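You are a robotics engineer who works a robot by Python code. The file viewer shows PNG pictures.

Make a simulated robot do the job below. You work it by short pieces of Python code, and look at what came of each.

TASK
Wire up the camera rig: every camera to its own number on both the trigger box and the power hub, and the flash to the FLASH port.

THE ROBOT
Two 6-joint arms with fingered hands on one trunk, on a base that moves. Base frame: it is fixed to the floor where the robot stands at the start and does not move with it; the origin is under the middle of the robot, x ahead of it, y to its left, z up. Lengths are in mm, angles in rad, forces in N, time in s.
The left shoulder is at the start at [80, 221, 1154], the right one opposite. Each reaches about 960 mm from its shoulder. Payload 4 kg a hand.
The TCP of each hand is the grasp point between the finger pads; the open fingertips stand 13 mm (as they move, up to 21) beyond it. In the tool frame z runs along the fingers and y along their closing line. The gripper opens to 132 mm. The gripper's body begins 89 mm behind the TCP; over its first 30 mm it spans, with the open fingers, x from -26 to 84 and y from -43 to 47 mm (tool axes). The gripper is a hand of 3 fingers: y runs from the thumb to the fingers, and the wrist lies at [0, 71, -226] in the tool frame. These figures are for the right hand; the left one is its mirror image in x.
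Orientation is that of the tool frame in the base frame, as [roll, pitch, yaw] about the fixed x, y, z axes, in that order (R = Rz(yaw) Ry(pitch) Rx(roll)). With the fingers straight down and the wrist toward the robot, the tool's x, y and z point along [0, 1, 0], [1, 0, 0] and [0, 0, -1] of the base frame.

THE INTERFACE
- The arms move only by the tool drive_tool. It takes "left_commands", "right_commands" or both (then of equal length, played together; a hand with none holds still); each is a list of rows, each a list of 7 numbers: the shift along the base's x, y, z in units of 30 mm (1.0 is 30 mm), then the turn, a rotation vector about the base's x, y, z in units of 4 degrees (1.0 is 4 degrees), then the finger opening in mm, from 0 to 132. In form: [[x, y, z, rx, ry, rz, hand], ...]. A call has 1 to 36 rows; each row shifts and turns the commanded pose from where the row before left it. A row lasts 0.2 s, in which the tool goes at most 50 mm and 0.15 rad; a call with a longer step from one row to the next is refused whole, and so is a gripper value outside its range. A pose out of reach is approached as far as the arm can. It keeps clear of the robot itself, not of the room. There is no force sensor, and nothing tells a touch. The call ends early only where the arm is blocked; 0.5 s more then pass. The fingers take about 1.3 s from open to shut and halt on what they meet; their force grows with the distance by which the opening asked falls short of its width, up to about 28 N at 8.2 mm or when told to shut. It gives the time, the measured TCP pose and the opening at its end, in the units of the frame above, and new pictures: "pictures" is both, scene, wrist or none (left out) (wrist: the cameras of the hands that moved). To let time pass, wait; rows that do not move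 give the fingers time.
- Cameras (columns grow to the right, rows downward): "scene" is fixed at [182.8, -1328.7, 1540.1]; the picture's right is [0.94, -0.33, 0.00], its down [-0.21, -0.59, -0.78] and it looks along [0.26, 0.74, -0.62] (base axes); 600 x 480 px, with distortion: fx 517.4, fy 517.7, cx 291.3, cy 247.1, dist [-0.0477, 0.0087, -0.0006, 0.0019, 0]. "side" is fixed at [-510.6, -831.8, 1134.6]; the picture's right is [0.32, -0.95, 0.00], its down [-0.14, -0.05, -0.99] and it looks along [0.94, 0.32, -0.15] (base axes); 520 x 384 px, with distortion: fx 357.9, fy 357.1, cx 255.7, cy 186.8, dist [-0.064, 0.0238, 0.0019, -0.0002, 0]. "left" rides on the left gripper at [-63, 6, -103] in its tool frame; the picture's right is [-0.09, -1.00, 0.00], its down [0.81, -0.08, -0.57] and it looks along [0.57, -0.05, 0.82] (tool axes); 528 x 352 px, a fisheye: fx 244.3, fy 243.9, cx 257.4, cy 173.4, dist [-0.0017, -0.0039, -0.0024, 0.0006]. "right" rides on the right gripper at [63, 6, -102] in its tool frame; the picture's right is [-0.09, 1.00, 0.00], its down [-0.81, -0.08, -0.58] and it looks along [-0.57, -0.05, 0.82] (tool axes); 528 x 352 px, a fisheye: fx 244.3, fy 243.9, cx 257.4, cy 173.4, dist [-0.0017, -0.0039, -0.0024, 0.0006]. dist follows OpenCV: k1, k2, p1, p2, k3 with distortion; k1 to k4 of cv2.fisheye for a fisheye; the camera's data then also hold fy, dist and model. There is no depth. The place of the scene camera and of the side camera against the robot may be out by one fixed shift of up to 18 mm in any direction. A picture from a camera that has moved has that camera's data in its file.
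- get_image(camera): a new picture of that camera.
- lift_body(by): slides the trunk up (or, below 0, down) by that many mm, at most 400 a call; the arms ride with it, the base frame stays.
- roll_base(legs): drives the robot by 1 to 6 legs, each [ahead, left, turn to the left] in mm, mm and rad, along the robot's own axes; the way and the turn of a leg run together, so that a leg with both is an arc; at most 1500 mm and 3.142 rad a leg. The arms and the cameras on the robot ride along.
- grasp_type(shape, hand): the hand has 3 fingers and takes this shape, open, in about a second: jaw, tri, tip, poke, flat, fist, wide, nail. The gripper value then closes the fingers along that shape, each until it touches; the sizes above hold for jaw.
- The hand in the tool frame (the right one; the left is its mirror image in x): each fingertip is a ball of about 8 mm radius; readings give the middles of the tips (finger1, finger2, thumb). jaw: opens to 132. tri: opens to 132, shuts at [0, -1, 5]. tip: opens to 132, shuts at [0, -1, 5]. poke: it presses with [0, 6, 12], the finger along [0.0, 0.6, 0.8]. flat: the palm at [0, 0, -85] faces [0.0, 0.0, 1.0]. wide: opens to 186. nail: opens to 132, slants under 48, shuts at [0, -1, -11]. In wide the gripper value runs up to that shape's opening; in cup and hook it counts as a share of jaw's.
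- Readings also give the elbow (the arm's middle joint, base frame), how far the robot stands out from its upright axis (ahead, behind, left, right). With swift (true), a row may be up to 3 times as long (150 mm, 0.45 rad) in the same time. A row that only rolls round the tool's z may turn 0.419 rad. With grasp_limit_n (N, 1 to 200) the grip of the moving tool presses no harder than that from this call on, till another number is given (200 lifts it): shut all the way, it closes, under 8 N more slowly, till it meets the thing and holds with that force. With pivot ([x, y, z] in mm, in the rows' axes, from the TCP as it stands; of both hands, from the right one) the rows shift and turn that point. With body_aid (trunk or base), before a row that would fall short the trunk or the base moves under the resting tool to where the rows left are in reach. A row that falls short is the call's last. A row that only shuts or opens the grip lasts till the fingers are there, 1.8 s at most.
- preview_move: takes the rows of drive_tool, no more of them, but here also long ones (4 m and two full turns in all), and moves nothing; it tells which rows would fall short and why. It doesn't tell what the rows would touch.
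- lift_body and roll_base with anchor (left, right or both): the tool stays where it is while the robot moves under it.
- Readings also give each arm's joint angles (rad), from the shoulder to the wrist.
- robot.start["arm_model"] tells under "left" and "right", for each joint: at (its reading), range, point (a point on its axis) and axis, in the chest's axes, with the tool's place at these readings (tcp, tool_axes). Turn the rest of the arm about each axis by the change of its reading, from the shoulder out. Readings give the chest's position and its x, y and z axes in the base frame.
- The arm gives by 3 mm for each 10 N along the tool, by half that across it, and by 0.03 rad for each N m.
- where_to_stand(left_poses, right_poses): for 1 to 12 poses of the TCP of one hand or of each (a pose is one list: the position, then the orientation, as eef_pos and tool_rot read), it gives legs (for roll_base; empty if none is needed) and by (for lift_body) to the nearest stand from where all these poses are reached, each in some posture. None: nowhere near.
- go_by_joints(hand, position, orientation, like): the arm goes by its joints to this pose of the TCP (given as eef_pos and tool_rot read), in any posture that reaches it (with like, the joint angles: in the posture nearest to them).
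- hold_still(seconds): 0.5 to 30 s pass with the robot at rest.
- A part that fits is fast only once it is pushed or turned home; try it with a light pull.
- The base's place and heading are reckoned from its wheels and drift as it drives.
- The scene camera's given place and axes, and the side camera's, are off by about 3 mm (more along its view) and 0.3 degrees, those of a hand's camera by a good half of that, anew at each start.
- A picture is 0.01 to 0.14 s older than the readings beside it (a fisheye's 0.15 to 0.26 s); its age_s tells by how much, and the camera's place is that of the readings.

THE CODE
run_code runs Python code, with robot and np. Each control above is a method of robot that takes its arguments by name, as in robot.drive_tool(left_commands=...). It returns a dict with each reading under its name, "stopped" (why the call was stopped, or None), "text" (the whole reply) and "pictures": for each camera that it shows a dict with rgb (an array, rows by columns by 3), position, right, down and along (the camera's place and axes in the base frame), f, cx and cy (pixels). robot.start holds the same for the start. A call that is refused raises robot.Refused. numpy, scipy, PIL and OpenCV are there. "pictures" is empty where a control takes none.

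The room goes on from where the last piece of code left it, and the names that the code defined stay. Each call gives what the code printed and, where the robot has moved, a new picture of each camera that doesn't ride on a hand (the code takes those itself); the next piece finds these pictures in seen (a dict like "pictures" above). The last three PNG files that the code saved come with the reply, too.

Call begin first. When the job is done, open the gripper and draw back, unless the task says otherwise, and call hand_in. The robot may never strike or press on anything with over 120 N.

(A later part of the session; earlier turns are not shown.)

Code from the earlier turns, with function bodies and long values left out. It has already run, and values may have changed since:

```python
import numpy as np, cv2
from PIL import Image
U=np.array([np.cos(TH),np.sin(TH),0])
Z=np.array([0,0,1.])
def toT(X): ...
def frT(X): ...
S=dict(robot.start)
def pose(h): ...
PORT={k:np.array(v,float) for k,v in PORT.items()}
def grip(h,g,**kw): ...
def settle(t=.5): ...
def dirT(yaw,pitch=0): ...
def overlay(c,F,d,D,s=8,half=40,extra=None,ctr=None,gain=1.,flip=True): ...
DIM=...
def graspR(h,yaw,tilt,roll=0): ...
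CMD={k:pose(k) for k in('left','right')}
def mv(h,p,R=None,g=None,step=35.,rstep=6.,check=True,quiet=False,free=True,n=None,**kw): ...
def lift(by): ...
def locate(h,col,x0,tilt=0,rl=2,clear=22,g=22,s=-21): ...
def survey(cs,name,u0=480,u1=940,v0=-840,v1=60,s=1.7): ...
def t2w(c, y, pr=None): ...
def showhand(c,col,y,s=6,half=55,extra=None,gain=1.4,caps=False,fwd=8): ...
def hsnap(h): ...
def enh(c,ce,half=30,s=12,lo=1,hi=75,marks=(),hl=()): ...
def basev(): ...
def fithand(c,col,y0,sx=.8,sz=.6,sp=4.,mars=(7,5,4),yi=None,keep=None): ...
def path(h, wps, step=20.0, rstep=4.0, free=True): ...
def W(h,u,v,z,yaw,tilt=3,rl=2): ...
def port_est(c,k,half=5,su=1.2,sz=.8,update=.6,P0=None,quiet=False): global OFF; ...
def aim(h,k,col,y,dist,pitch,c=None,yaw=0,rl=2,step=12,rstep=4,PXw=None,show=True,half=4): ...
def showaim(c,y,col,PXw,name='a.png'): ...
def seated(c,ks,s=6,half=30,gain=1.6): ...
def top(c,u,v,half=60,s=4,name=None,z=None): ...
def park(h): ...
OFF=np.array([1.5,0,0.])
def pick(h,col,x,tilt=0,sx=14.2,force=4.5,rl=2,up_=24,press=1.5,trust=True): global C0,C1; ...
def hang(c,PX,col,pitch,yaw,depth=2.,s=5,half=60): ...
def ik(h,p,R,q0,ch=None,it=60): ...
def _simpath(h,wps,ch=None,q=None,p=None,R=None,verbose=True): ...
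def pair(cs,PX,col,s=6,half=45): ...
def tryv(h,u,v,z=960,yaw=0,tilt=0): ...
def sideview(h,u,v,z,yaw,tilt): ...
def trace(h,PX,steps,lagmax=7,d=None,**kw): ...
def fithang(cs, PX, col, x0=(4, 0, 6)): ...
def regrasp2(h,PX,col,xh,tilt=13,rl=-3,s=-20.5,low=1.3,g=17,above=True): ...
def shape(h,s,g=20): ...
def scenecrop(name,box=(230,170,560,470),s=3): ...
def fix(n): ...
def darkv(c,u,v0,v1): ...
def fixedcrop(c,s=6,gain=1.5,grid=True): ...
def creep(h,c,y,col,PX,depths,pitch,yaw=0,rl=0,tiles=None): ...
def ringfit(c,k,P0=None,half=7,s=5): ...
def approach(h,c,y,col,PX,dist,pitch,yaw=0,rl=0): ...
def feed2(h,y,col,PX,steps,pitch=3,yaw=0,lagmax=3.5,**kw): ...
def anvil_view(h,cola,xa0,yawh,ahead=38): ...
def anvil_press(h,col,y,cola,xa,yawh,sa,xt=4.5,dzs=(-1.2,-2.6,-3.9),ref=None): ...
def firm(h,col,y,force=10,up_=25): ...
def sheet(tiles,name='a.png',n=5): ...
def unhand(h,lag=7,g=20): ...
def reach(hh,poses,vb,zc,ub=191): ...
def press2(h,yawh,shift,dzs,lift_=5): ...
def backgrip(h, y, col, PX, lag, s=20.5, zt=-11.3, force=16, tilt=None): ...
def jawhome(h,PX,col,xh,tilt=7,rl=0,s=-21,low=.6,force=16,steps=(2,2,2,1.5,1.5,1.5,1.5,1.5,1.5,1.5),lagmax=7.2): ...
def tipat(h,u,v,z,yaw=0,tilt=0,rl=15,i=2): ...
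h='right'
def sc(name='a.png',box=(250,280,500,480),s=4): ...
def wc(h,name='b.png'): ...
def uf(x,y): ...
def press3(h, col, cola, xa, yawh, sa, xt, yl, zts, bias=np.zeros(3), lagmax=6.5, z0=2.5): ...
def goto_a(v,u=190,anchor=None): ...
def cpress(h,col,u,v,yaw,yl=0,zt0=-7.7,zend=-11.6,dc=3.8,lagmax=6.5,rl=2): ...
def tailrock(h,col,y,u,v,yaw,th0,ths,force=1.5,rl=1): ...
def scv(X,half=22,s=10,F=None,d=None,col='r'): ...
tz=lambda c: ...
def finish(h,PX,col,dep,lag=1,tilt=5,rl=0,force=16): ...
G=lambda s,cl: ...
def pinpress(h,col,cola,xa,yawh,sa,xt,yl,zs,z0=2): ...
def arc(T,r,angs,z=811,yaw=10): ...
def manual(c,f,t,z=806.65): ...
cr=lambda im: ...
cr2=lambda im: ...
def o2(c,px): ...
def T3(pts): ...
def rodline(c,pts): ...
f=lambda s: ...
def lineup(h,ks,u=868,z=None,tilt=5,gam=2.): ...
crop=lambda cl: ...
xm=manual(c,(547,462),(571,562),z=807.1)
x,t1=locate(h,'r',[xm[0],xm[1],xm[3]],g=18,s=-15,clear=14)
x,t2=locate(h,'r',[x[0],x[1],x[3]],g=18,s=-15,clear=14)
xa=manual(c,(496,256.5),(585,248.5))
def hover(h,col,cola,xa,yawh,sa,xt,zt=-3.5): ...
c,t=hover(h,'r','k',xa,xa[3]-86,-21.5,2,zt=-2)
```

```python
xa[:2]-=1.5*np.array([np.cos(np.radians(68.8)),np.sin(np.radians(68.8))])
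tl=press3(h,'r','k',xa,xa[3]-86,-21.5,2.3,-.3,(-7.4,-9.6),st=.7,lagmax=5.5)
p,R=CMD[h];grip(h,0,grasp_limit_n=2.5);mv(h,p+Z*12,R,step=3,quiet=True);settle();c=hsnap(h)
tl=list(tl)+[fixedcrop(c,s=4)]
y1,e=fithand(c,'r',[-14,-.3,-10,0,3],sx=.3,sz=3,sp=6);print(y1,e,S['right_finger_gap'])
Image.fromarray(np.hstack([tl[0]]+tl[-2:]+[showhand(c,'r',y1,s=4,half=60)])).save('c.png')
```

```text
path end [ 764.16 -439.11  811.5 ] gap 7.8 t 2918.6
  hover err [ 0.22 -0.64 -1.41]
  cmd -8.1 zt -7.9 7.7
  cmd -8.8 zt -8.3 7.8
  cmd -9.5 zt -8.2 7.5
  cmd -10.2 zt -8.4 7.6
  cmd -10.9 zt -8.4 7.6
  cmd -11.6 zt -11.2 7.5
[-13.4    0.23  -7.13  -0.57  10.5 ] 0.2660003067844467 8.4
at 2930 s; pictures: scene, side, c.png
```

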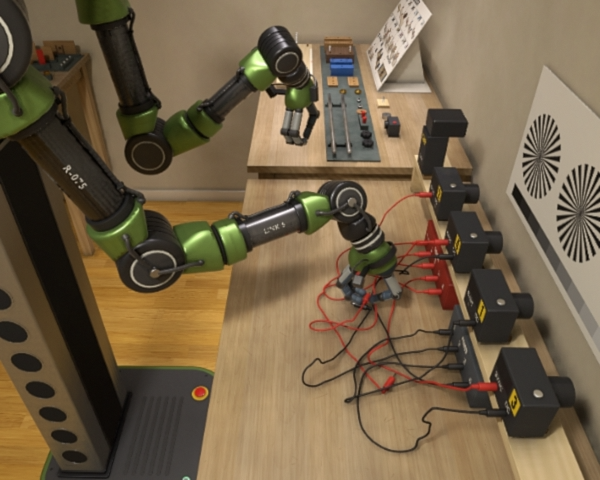

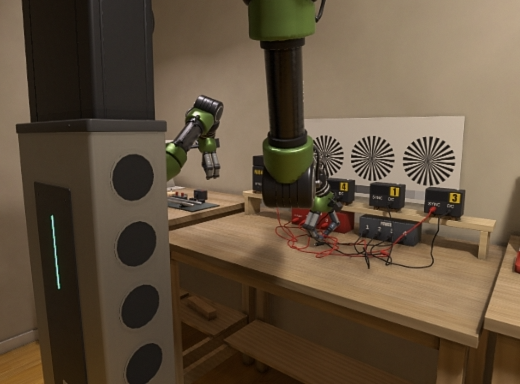

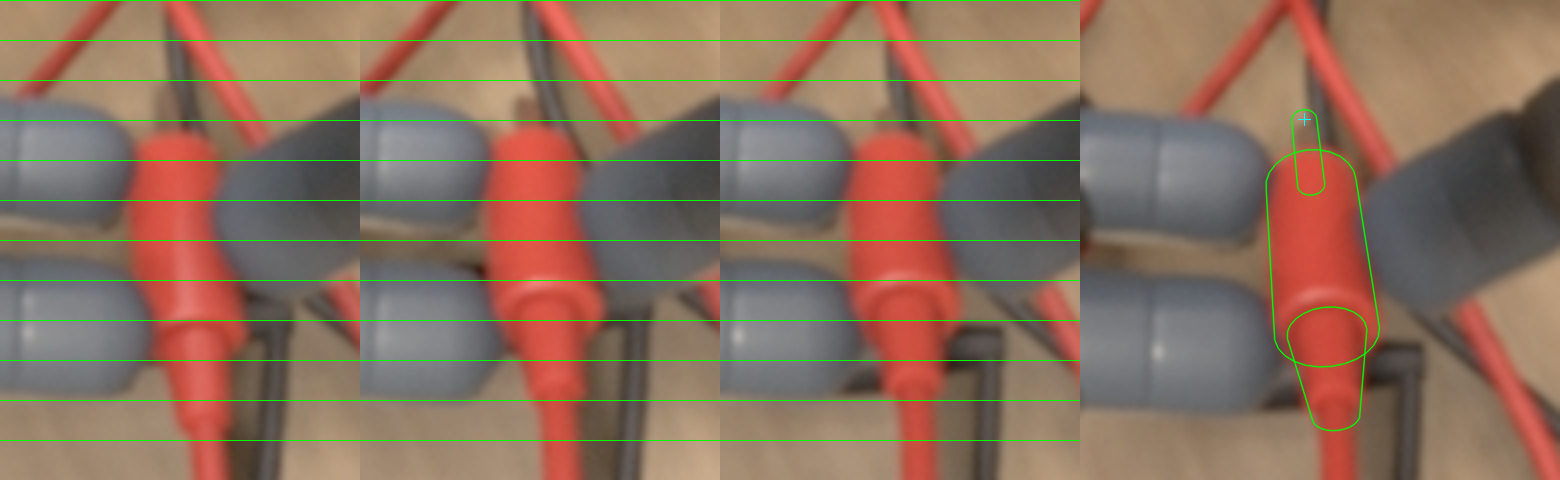

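```python
tl=press3(h,'r','k',xa,xa[3]-93,-21.5,-3.0,-.3,(-8.6,-10.8),st=.7,lagmax=4.2)
p,R=CMD[h];grip(h,0,grasp_limit_n=2.5);mv(h,p+Z*12,R,step=3,quiet=True);settle();c=hsnap(h)
tl=list(tl)+[fixedcrop(c,s=4)]
y1,e=fithand(c,'r',[-14,-.3,-10,0,6],sx=.3,sz=3,sp=6);print(y1,e,S['right_finger_gap'])
Image.fromarray(np.hstack([tl[0]]+tl[-2:]+[showhand(c,'r',y1,s=4,half=60)])).save('c.png')
```

```text
path end [ 762.63 -444.71  811.5 ] gap 8.4 t 2931.1
  hover err [ 0.76 -1.89 -0.51]
  cmd -9.3 zt -8.5 7.9
  cmd -10.0 zt -8.3 7.8
  cmd -10.7 zt -9.9 7.9
  cmd -11.4 zt -10.2 8.2
  cmd -12.1 zt -10.2 8.3
  cmd -12.8 zt -10.2 8.4
  cmd -13.5 zt -10.8 8.4
  cmd -14.2 zt -10.9 8.7
[-13.54   0.27  -8.53   0.18   9.66] 0.20985266238856012 7.2
at 2943 s; pictures: scene, side, c.png
```

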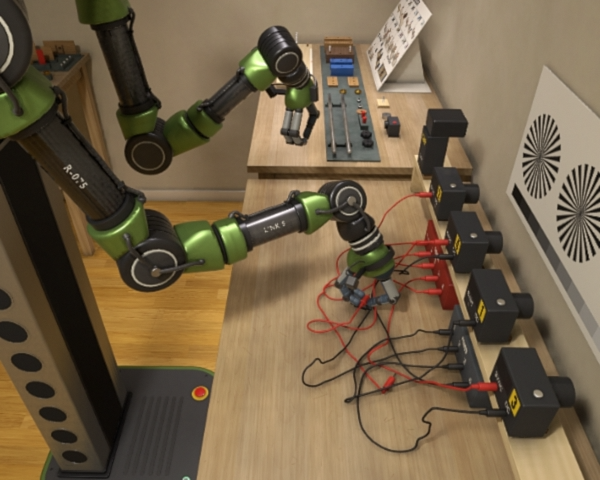

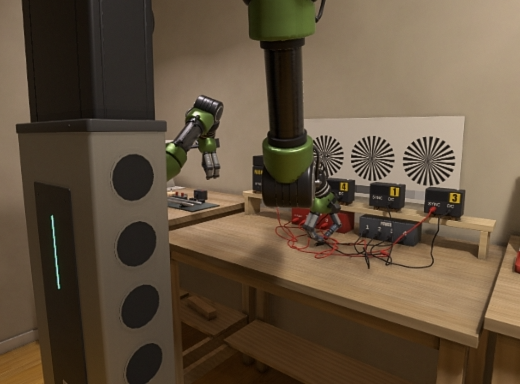

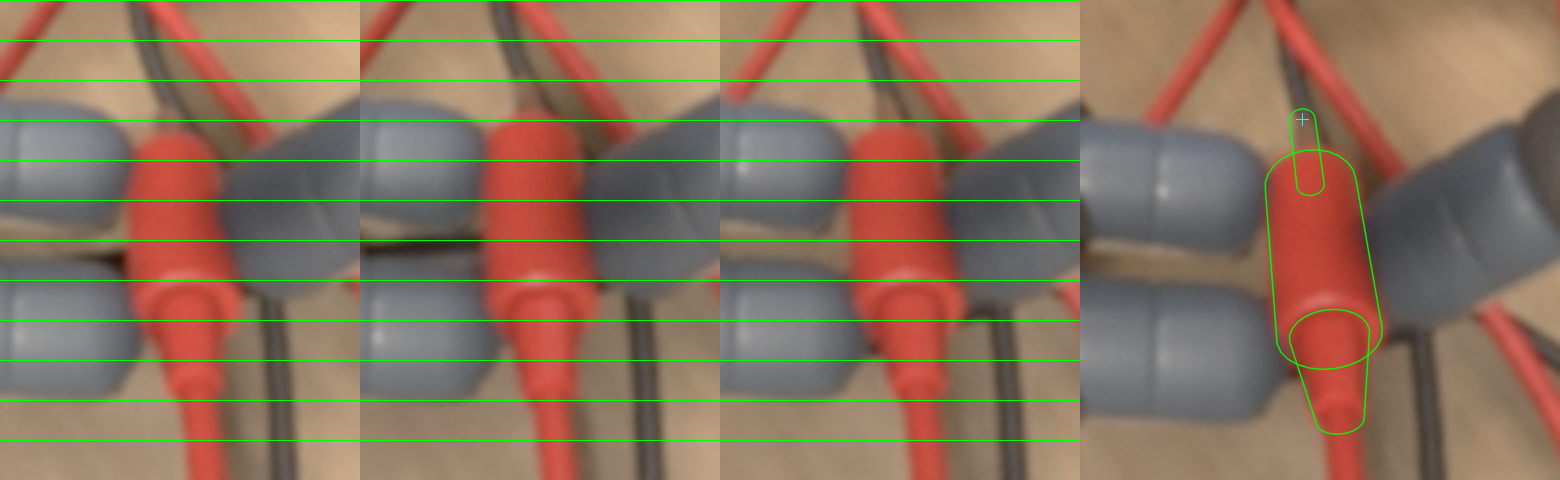

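```python
tl=pinpress(h,'r','k',xa,xa[3]-90,-7,-23.5,0,(-5.5,-6.8,-8,-9.2,-10.2))
p,R=CMD[h];grip(h,0,grasp_limit_n=2.5);mv(h,p+Z*10,R,step=3,quiet=True);settle();c=hsnap(h)
tl=list(tl)+[fixedcrop(c,s=4)]
y1,e=fithand(c,'r',[-14,-.3,-10,0,6],sx=.3,sz=3,sp=6);print(y1,e,S['right_finger_gap'])
Image.fromarray(np.hstack([tl[0]]+tl[-4:])).save('c.png')
```

```text
path end [ 739.33 -457.74  809.5 ] gap 8.2 t 2944.5
  hover err [-0.74 -2.08 -0.47]
  cmd -6.8 zt -5.7 8.9
  cmd -8.0 zt -7.6 8.9
  cmd -9.2 zt -8.4 8.8
  cmd -10.2 zt -8.5 8.8
[-13.64   0.49  -9.62   0.73   7.73] 0.20223849333718896 8.8
at 2951 s; pictures: scene, side, c.png
```

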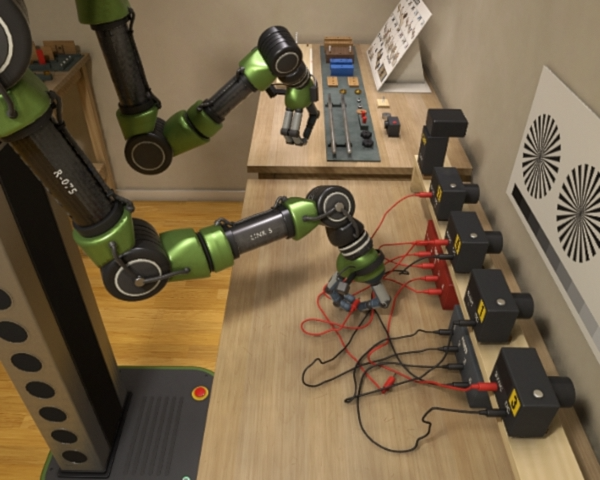

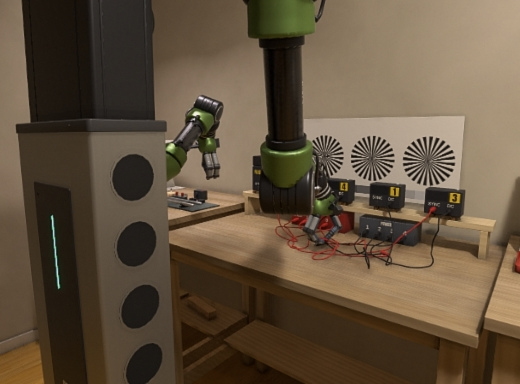

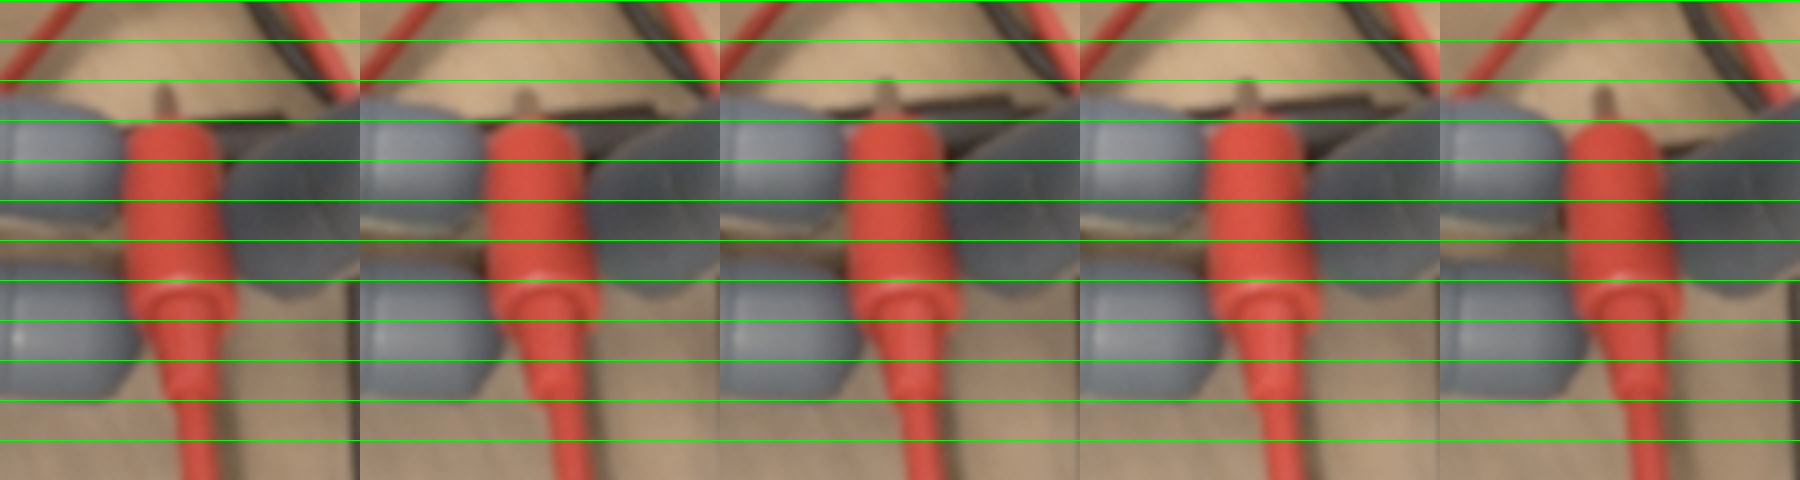

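```python
grip(h,0,grasp_limit_n=5);grip(h,0,grasp_limit_n=8)
path(h,[W(h,715,-480,850,55,3,1),W(h,680,-510,905,20,8,0)],step=12,rstep=3)
lift(70)
path(h,[W(h,740,-545,935,0,9,0),W(h,820,-550,921,0,9,0)],step=14);settle()
c=wc(h)
PX,sco=port_est(c,'S1',half=9,update=1)
y,e=fithand(c,'r',[-13.7,.3,-9.8,0,8],sx=.3,sz=1.5,sp=3);print(y,e,S['right_finger_gap'])
Image.fromarray(np.hstack([enh(c,PX,s=8,half=30,marks=[PX]),fixedcrop(c,s=4),showhand(c,'r',y,s=4,half=60)])).save('a.png')
```

```text
path end [ 678.78 -511.8   906.  ] gap 7.9 t 2956.5
path end [ 821.28 -549.58  921.9 ] gap 7.9 t 2961.0
port S1 [ 917.09 -552.01  928.89] score 0.93 shift [0.43 0.78 0.39]
[-13.19   0.1  -10.52  -0.69   8.75] 0.20683350809267717 7.9
at 2961 s; pictures: scene, side, b.png, a.png
```

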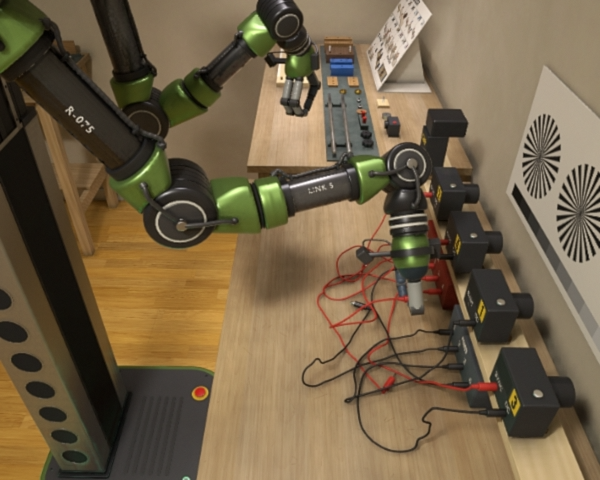

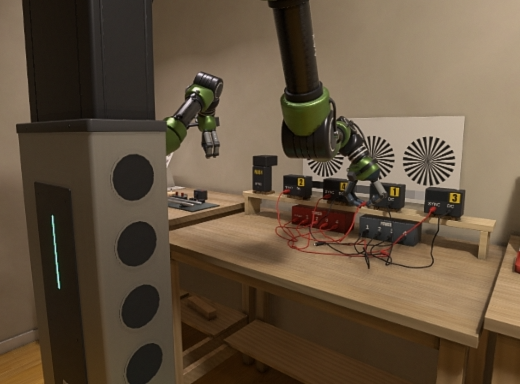

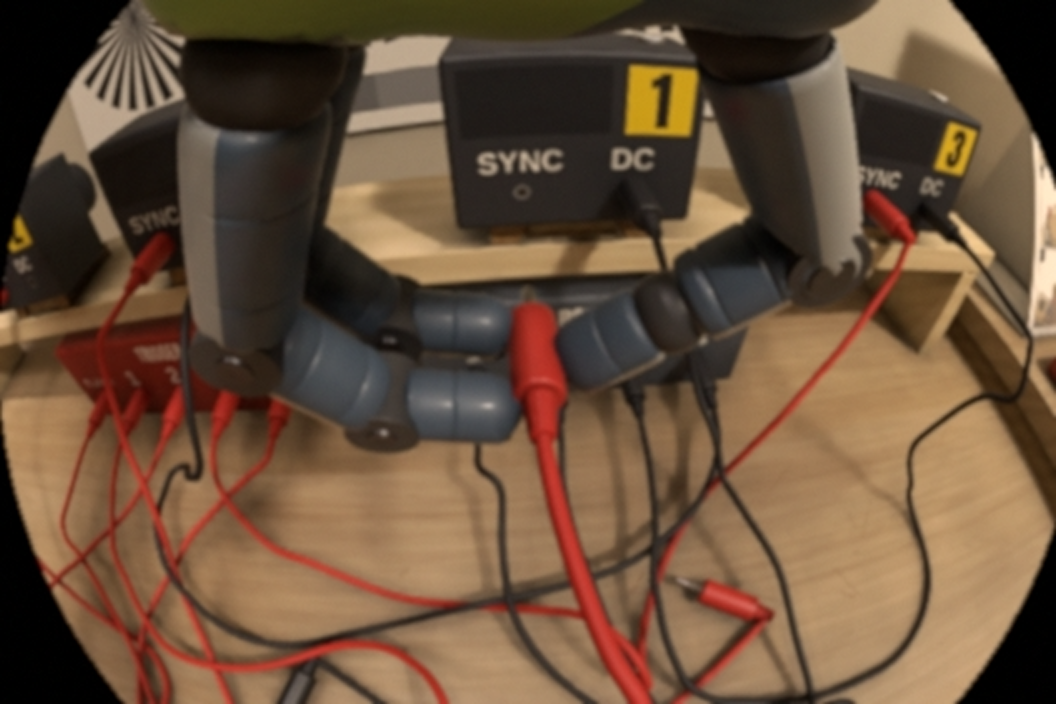

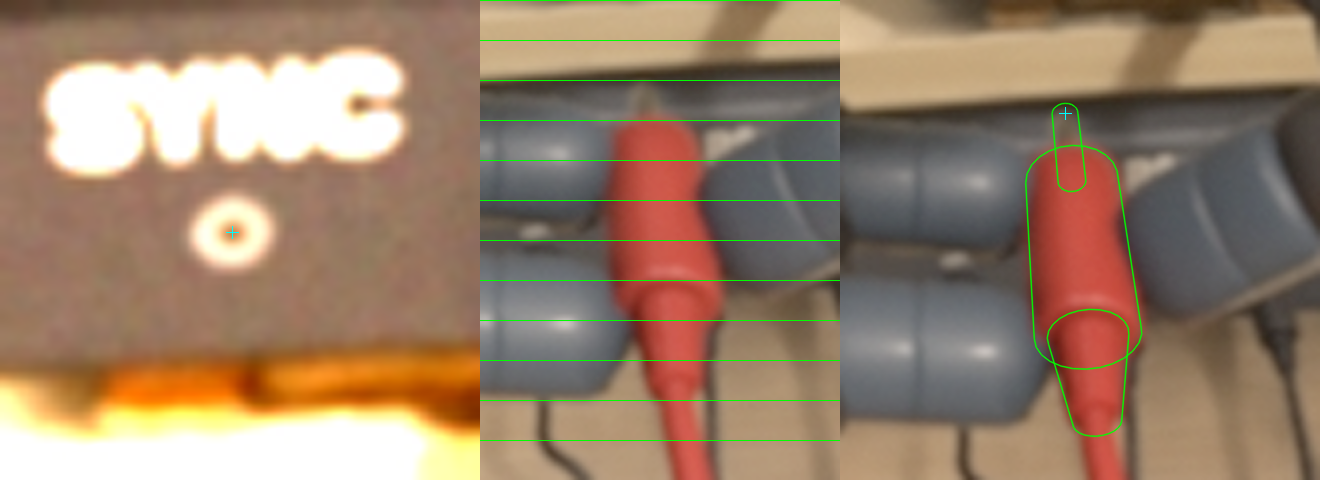

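```python
y=np.array([-13.6,.1,-10.2,-.7,9.])
c,PX=aim(h,'S1','r',y,40,0,rl=0)
c,PX=aim(h,'S1','r',y,26,0,c=c,rl=0)
c,PX=aim(h,'S1','r',y,14,0,c=c,rl=0,step=6)
showaim(c,y,'r',PX);print(toT(pose(h)[0]));c2=wc(h)
```

```text
port S1 [ 916.94 -551.8   928.38] score 0.91 shift [-0.15  0.21 -0.12]
  tip to port: along 38.8, left -0.8, up -0.7 gap 7.9
port S1 [ 917.15 -552.29  928.61] score 0.92 shift [ 0.15 -0.4   0.11]
  tip to port: along 25.8, left 0.2, up -0.3 gap 7.9
port S1 [ 916.64 -552.31  928.2 ] score 0.88 shift [-0.45 -0.18 -0.3 ]
  tip to port: along 14.2, left -0.9, up 0.1 gap 7.9
[ 876.56 -551.13  916.2 ]
at 2966 s; pictures: scene, side, a.png, b.png
```

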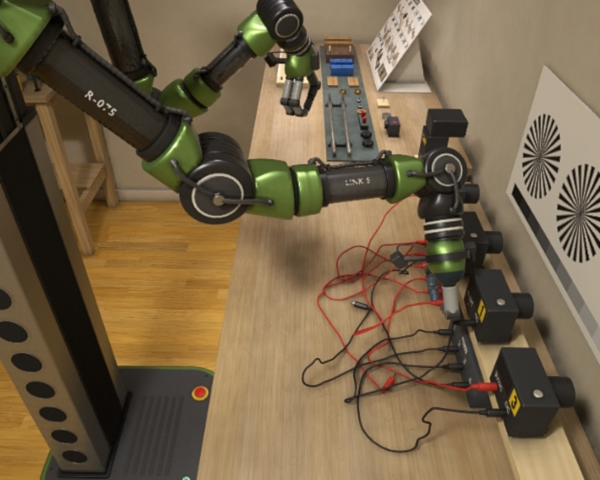

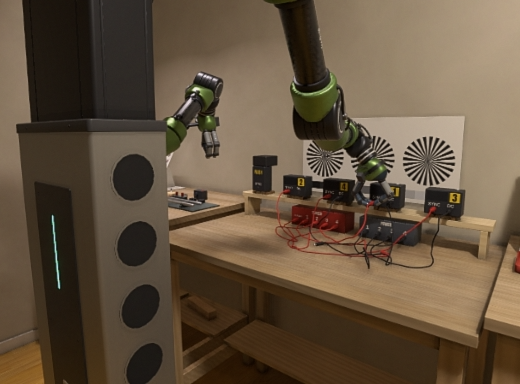

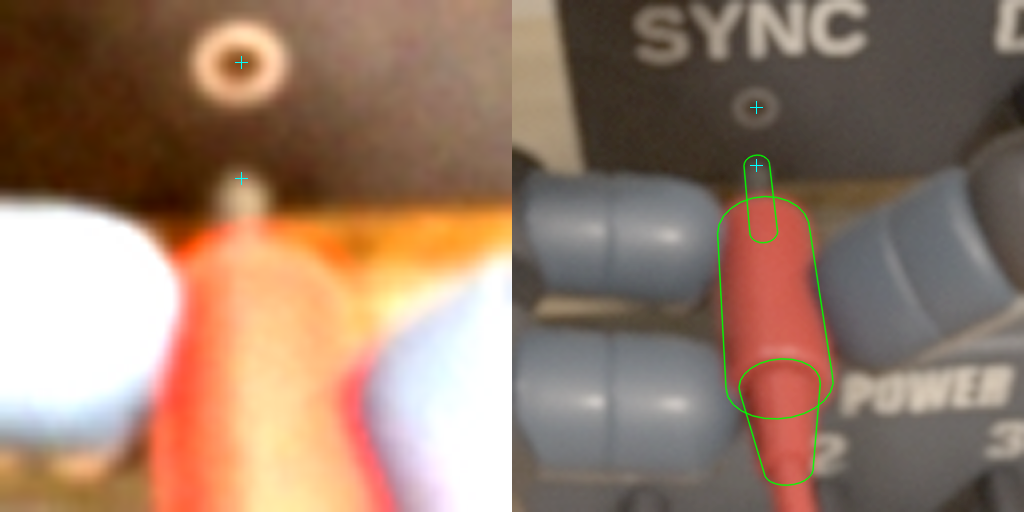

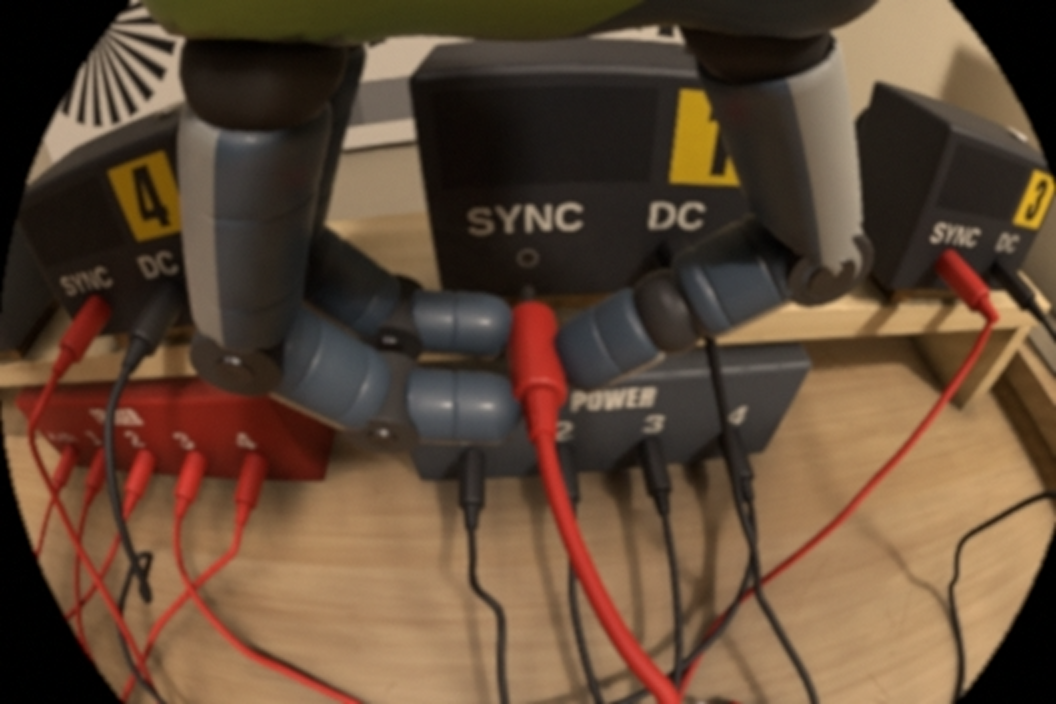

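```python
y[4]=10
c,PX=aim(h,'S1','r',y,8,0,c=c,rl=0,step=4)
c,t0=approach(h,c,y,'r',PX,2.5,0)
F,d=t2w(c,y);print(toT(F+d*14-PX))
c,tl=feed2(h,y,'r',PX,[2,2,2,2],pitch=0,lagmax=2.5)
F,d=t2w(c,y)
Image.fromarray(np.hstack([t0]+tl[-3:]+[cv2.resize(enh(c,F+d*4,s=10,half=30,marks=[PX]),(352,352))])).save('a.png')
```

```text
port S1 [ 916.07 -552.21  928.02] score 0.84 shift [-0.75  0.03 -0.48]
  tip to port: along 6.9, left -0.3, up -0.2 gap 7.9
[-1.93  0.71  1.23]
  tip-port [-1.1 -0.3  1. ] lag [-0.2 -0.7 -0.9] gap 7.9
  tip-port [ 0.9 -0.8  1. ] lag [-0.1 -0.2 -0.9] gap 7.9
  tip-port [ 3.9 -0.4  0.7] lag [-1.2 -0.5 -0.6] gap 7.9
  tip-port [ 5.  -1.2 -0.5] lag [-0.3  0.2  0.6] gap 8.0
at 2974 s; pictures: scene, side, a.png
```

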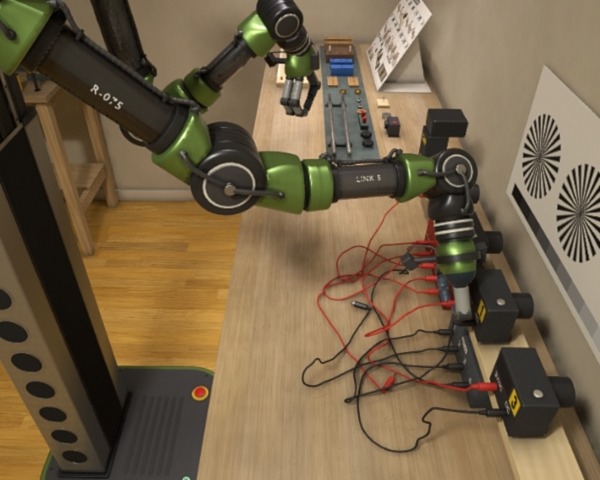

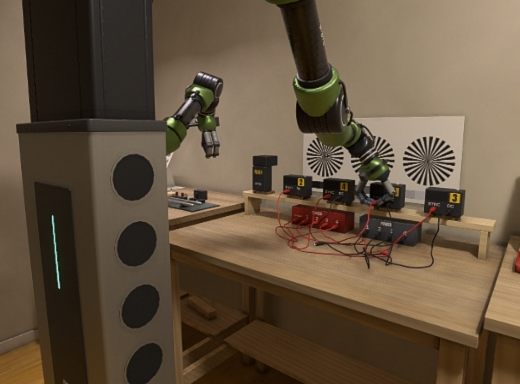

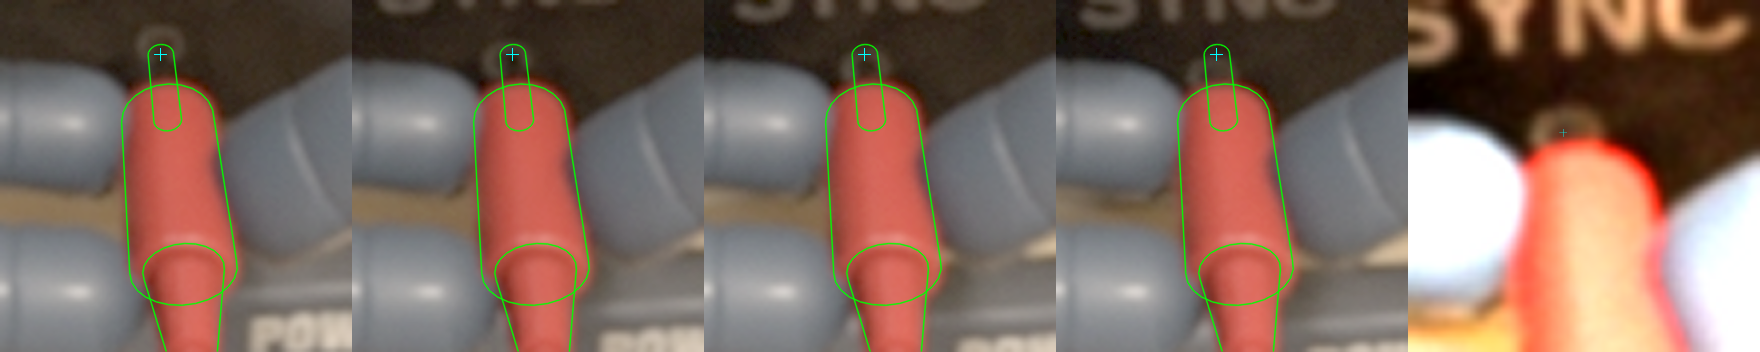

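```python
c,tl=feed2(h,y,'r',PX,[2,2,2,1.5,1.2],pitch=0,lagmax=2.0)
lag=toT(CMD[h][0]-c['tcp'])[0]
F,d=t2w(c,y);dep=toT(F+d*14-PX)[0];t0=cv2.resize(tl[-1],(440,440))
xh,t=finish(h,PX,'r',dep,lag);c=wc(h)
p,R=CMD[h];mv(h,p-U*50+Z*10,R,step=12,quiet=True);settle();s_=fix('scene')
ts=[overlay(s_,PX-dirT(0,3)*(14-dep),dirT(0,3),DIM['r'],s=10,half=22,ctr=PX-U*15,gain=1.5),overlay(s_,frT(PORT['S3']+OFF),U,DIM['r'],s=10,half=22,gain=1.5)]
Image.fromarray(np.hstack([t0,t]+ts)).save('a.png')
```

```text
tip-port [ 7.1 -0.9  0.7] lag [-0.3 -0.1 -0.5] gap 8.0
  tip-port [ 8.  -1.  -0.3] lag [0.7 0.1 0.5] gap 8.0
  tip-port [ 9.2 -1.7 -0.2] lag [1.5 0.7 0.3] gap 8.1
  tip-port [10.6 -1.   0.5] lag [ 1.6 -0.  -0.4] gap 8.1
  tip-port [11.5 -0.3  0.2] lag [ 2.  -0.7 -0. ] gap 8.5
path end [ 877.71 -552.19  954.3 ] gap 19.5 t 2983.1
hang depth,yaw,pitch,dv,dz [13.14  3.11 21.76 -0.21  0.38] 0.29
at 2989 s; pictures: scene, side, b.png, a.png
```

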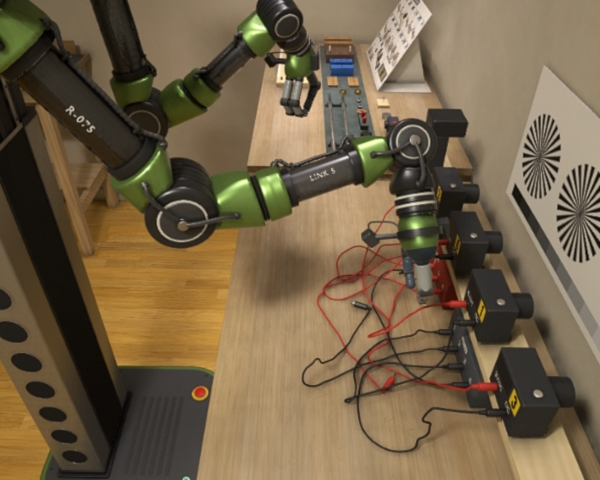

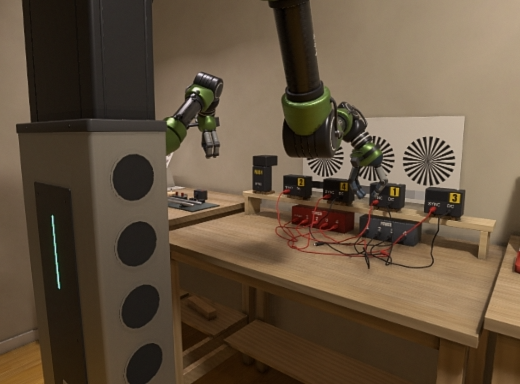

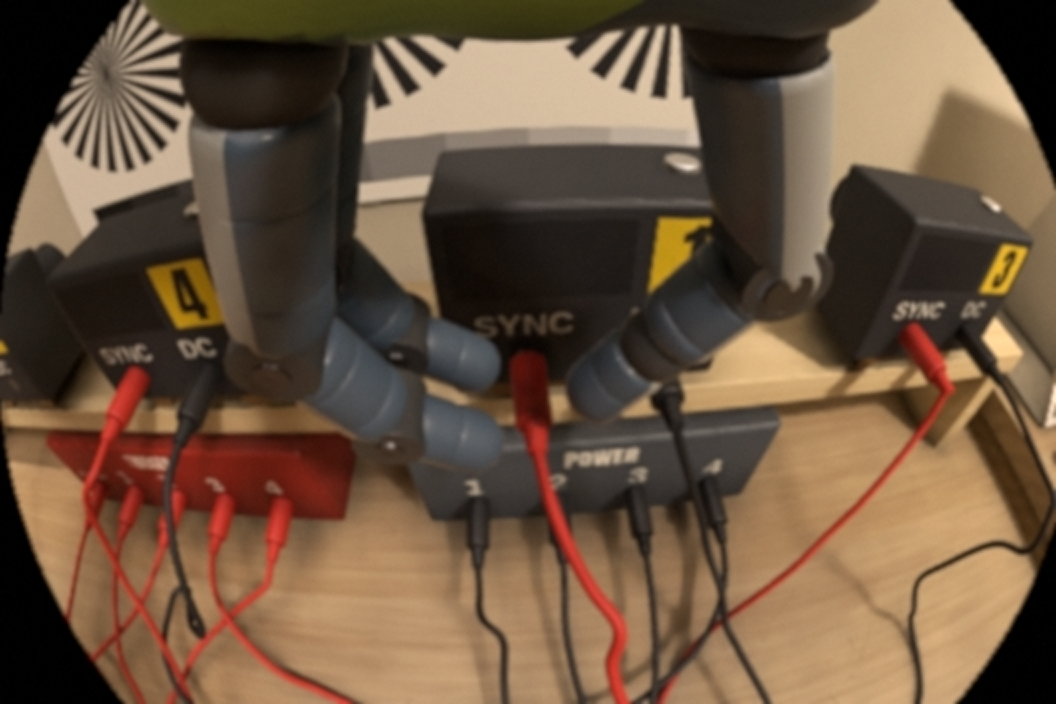

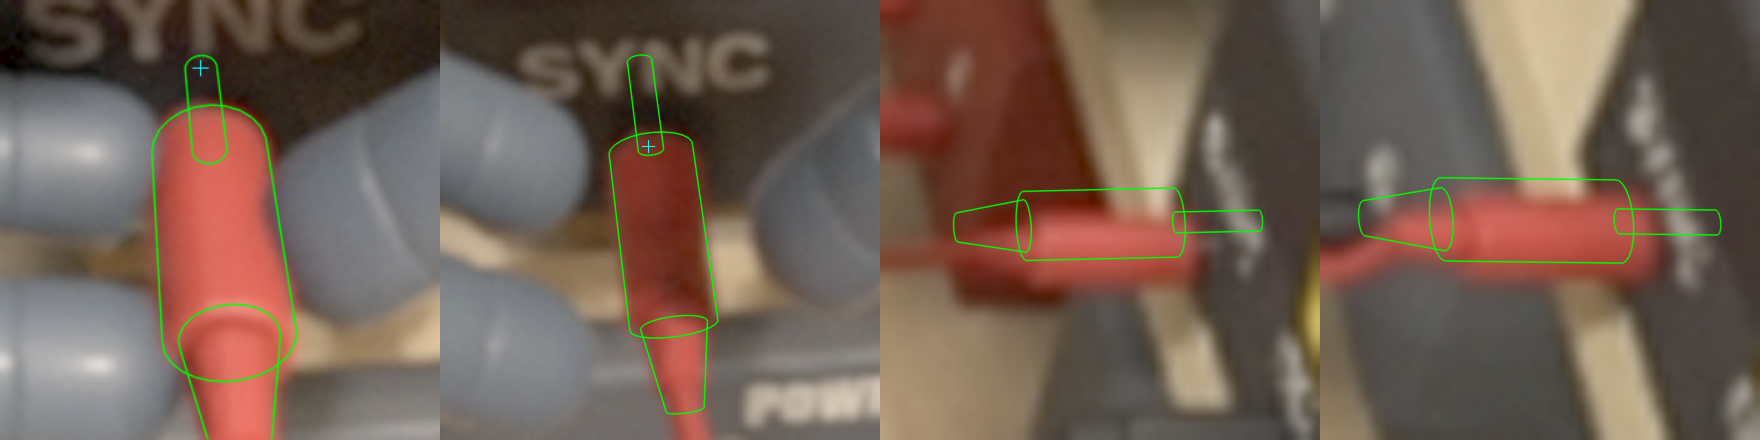

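```python
lag,tl=jawhome(h,PX,'r',[10.5,0,3],tilt=5,low=.3)
H=min(t.shape[0] for t in tl);Image.fromarray(np.hstack([t[:H] for t in tl])).save('a.png');print(lag)
```

```text
path end [ 891.49 -551.93  930.6 ] gap 20.2 t 2991.9
  regrasp err [ 0.38 -0.18 -0.32] cmd-pose [-0.29  0.12  0.22]
  gap 5.7 [[12.3, 9.0, 4.3], [-11.9, 10.8, 6.0], [-0.7, -12.2, 2.9]]
  cmd -22.8 tcp -25.7 lag [ 2.9 -1.6  0.7] gap 5.6
  cmd -20.8 tcp -24.2 lag [ 3.4 -1.4 -0.9] gap 5.6
  cmd -18.8 tcp -23.7 lag [ 4.9 -1.1 -0.7] gap 5.6
  cmd -17.3 tcp -22.4 lag [ 5.1  1.5 -0.5] gap 5.7
  cmd -15.8 tcp -19.3 lag [3.5 0.6 0.2] gap 5.7
  cmd -14.3 tcp -18.7 lag [4.4 0.8 0.1] gap 5.6
  cmd -12.8 tcp -19.0 lag [ 6.3  1.3 -0.1] gap 5.7
  cmd -11.3 tcp -18.7 lag [7.4 1.3 0.1] gap 5.7
  gap 5.7 [[12.3, 9.0, 4.3], [-11.9, 10.8, 6.0], [-0.4, -12.1, 3.7]]
7.437480715913084
at 3002 s; pictures: scene, side, a.png
```

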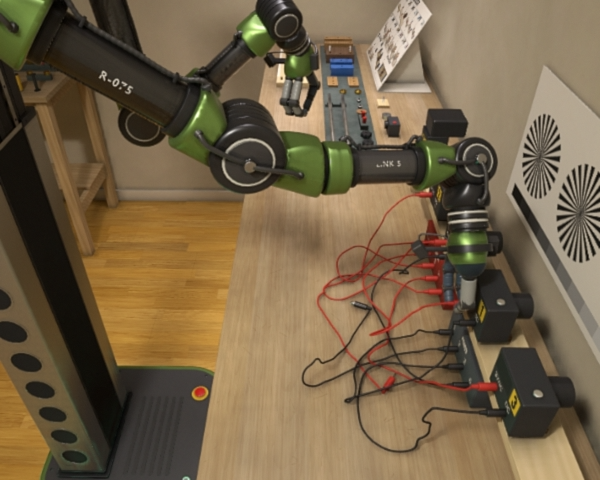

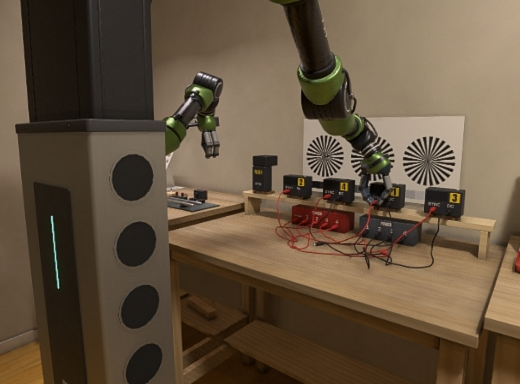

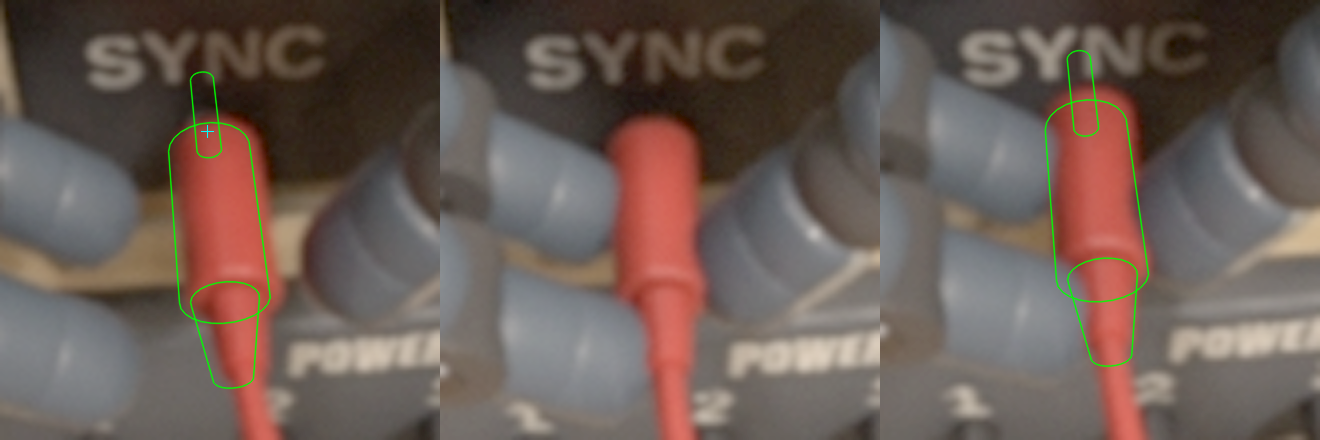

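```python
unhand(h,lag=7);settle();c=hsnap(h);t1=seated(c,['S1'],s=8,half=33)
Image.fromarray(t1[0]).save('c.png')
mv(h,*W(h,730,-590,1000,0,3,0),step=20,quiet=True)
lift(-70)
shape(h,'nail',132);cs=[]
for (u,v,z,yw) in [(690,-640,915,5),(660,-480,915,20),(680,-340,915,45)]:
    mv(h,*W(h,u,v,z,yw,0,0),quiet=True);settle();cs.append(hsnap(h))
survey(cs,'a.png',540,900,-760,-220,s=3);print(S['chest position'])
```

```text
path end [ 866.87 -551.78  971.1 ] gap 19.5 t 3008.6
[40.2, -437.8, 1400.7]
at 3020 s; pictures: scene, side, c.png, a.png
```

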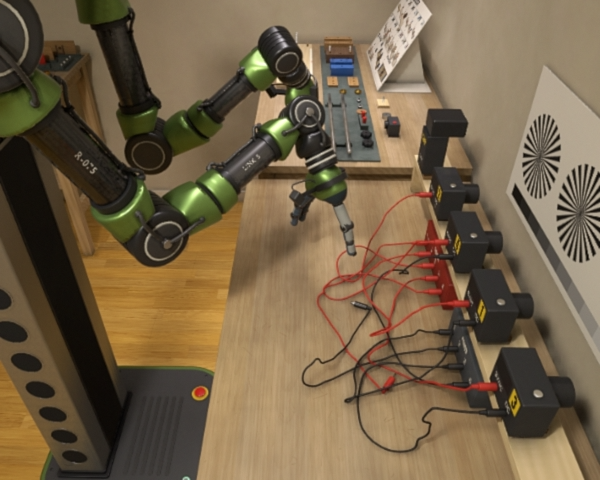

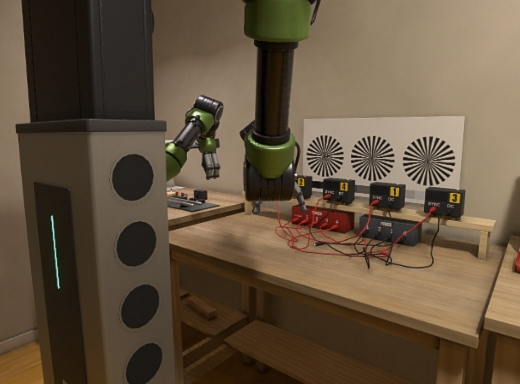

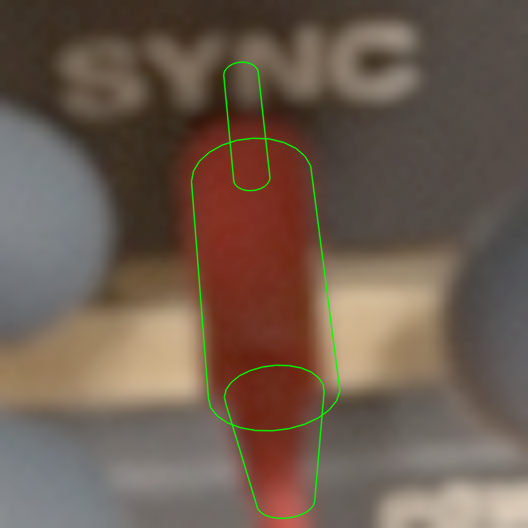

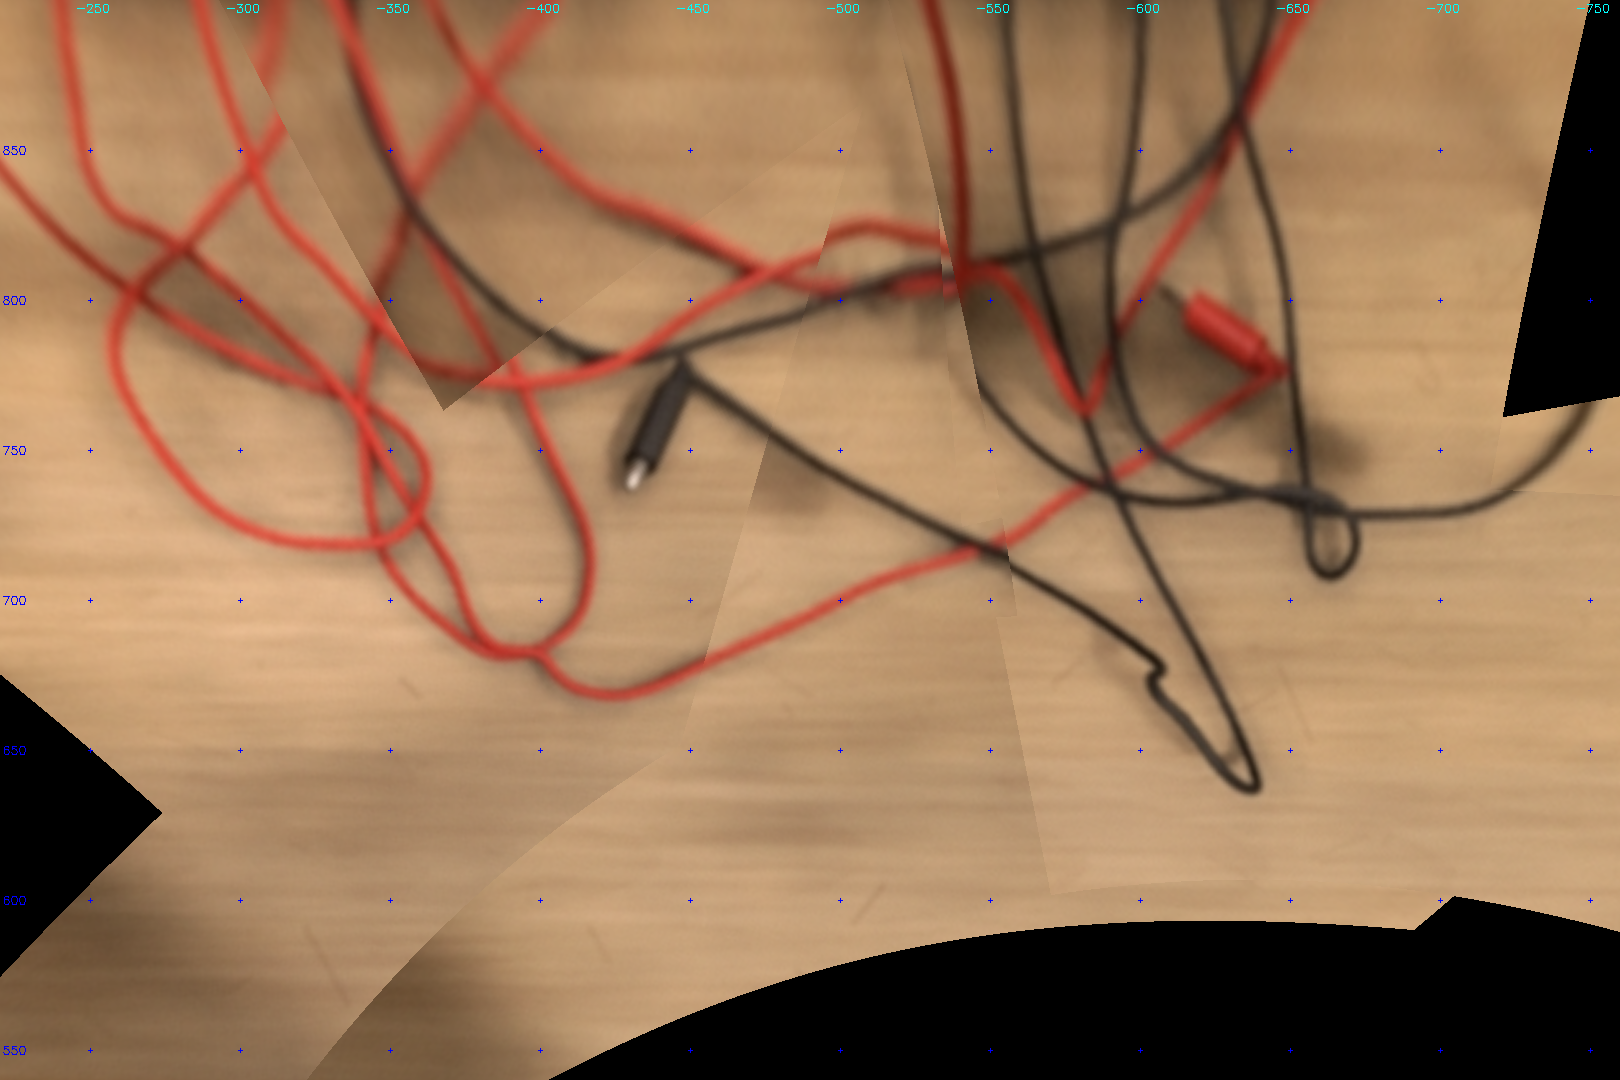

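```python
path('right',[W('right',640,-560,960,15,5,0),W('right',600,-760,990,10,10,0)],step=35)
h='left'
print(S['left_shape'],S['left_finger_gap'],toT(pose(h)[0]))
print(reach('left',[(686,-470,799,-68,0,1),(620,-310,815,-68,0,1),(897,-258,920,0,9,0),(897,-65,920,0,9,0),(640,-330,799,0,0,2)],basev(),1400))
for ub in(190,120,60):
  for zc in(1400,1500):
    print(ub,zc,reach('left',[(488,v,797,-90,0,-9) for v in(-500,-400,-300,-200)],basev(),zc,ub))
path(h,[W(h,620,-260,920,-55,0,1),W(h,680,-455,836,-68,0,1)],step=28,rstep=5);settle()
c=wc(h);Image.fromarray(top(c,690,-490,half=70,s=5,z=803)).save('a.png')
```

```text
path end [ 598.  -761.6  990.3] gap 131.7 t 3023.2
nail 15.3 [637.8  -85.89 989.3 ]
[0.68, 0.7, 0.29, 0.46, 0.04]
190 1400 [0.63, 0.62, 0.48, 0.25]
190 1500 [0.63, 0.76, 0.66, 0.45]
120 1400 [0.77, 0.7, 0.56, 0.08]
120 1500 [0.81, 0.97, 0.79, 0.19]
60 1400 [0.87, 0.77, 0.5, 0.02]
60 1500 [0.94, 1.01, 0.71, 0.09]
path end [ 678.12 -455.21  834.8 ] gap 15.3 t 3026.8
at 3027 s; pictures: scene, side, b.png, a.png
```

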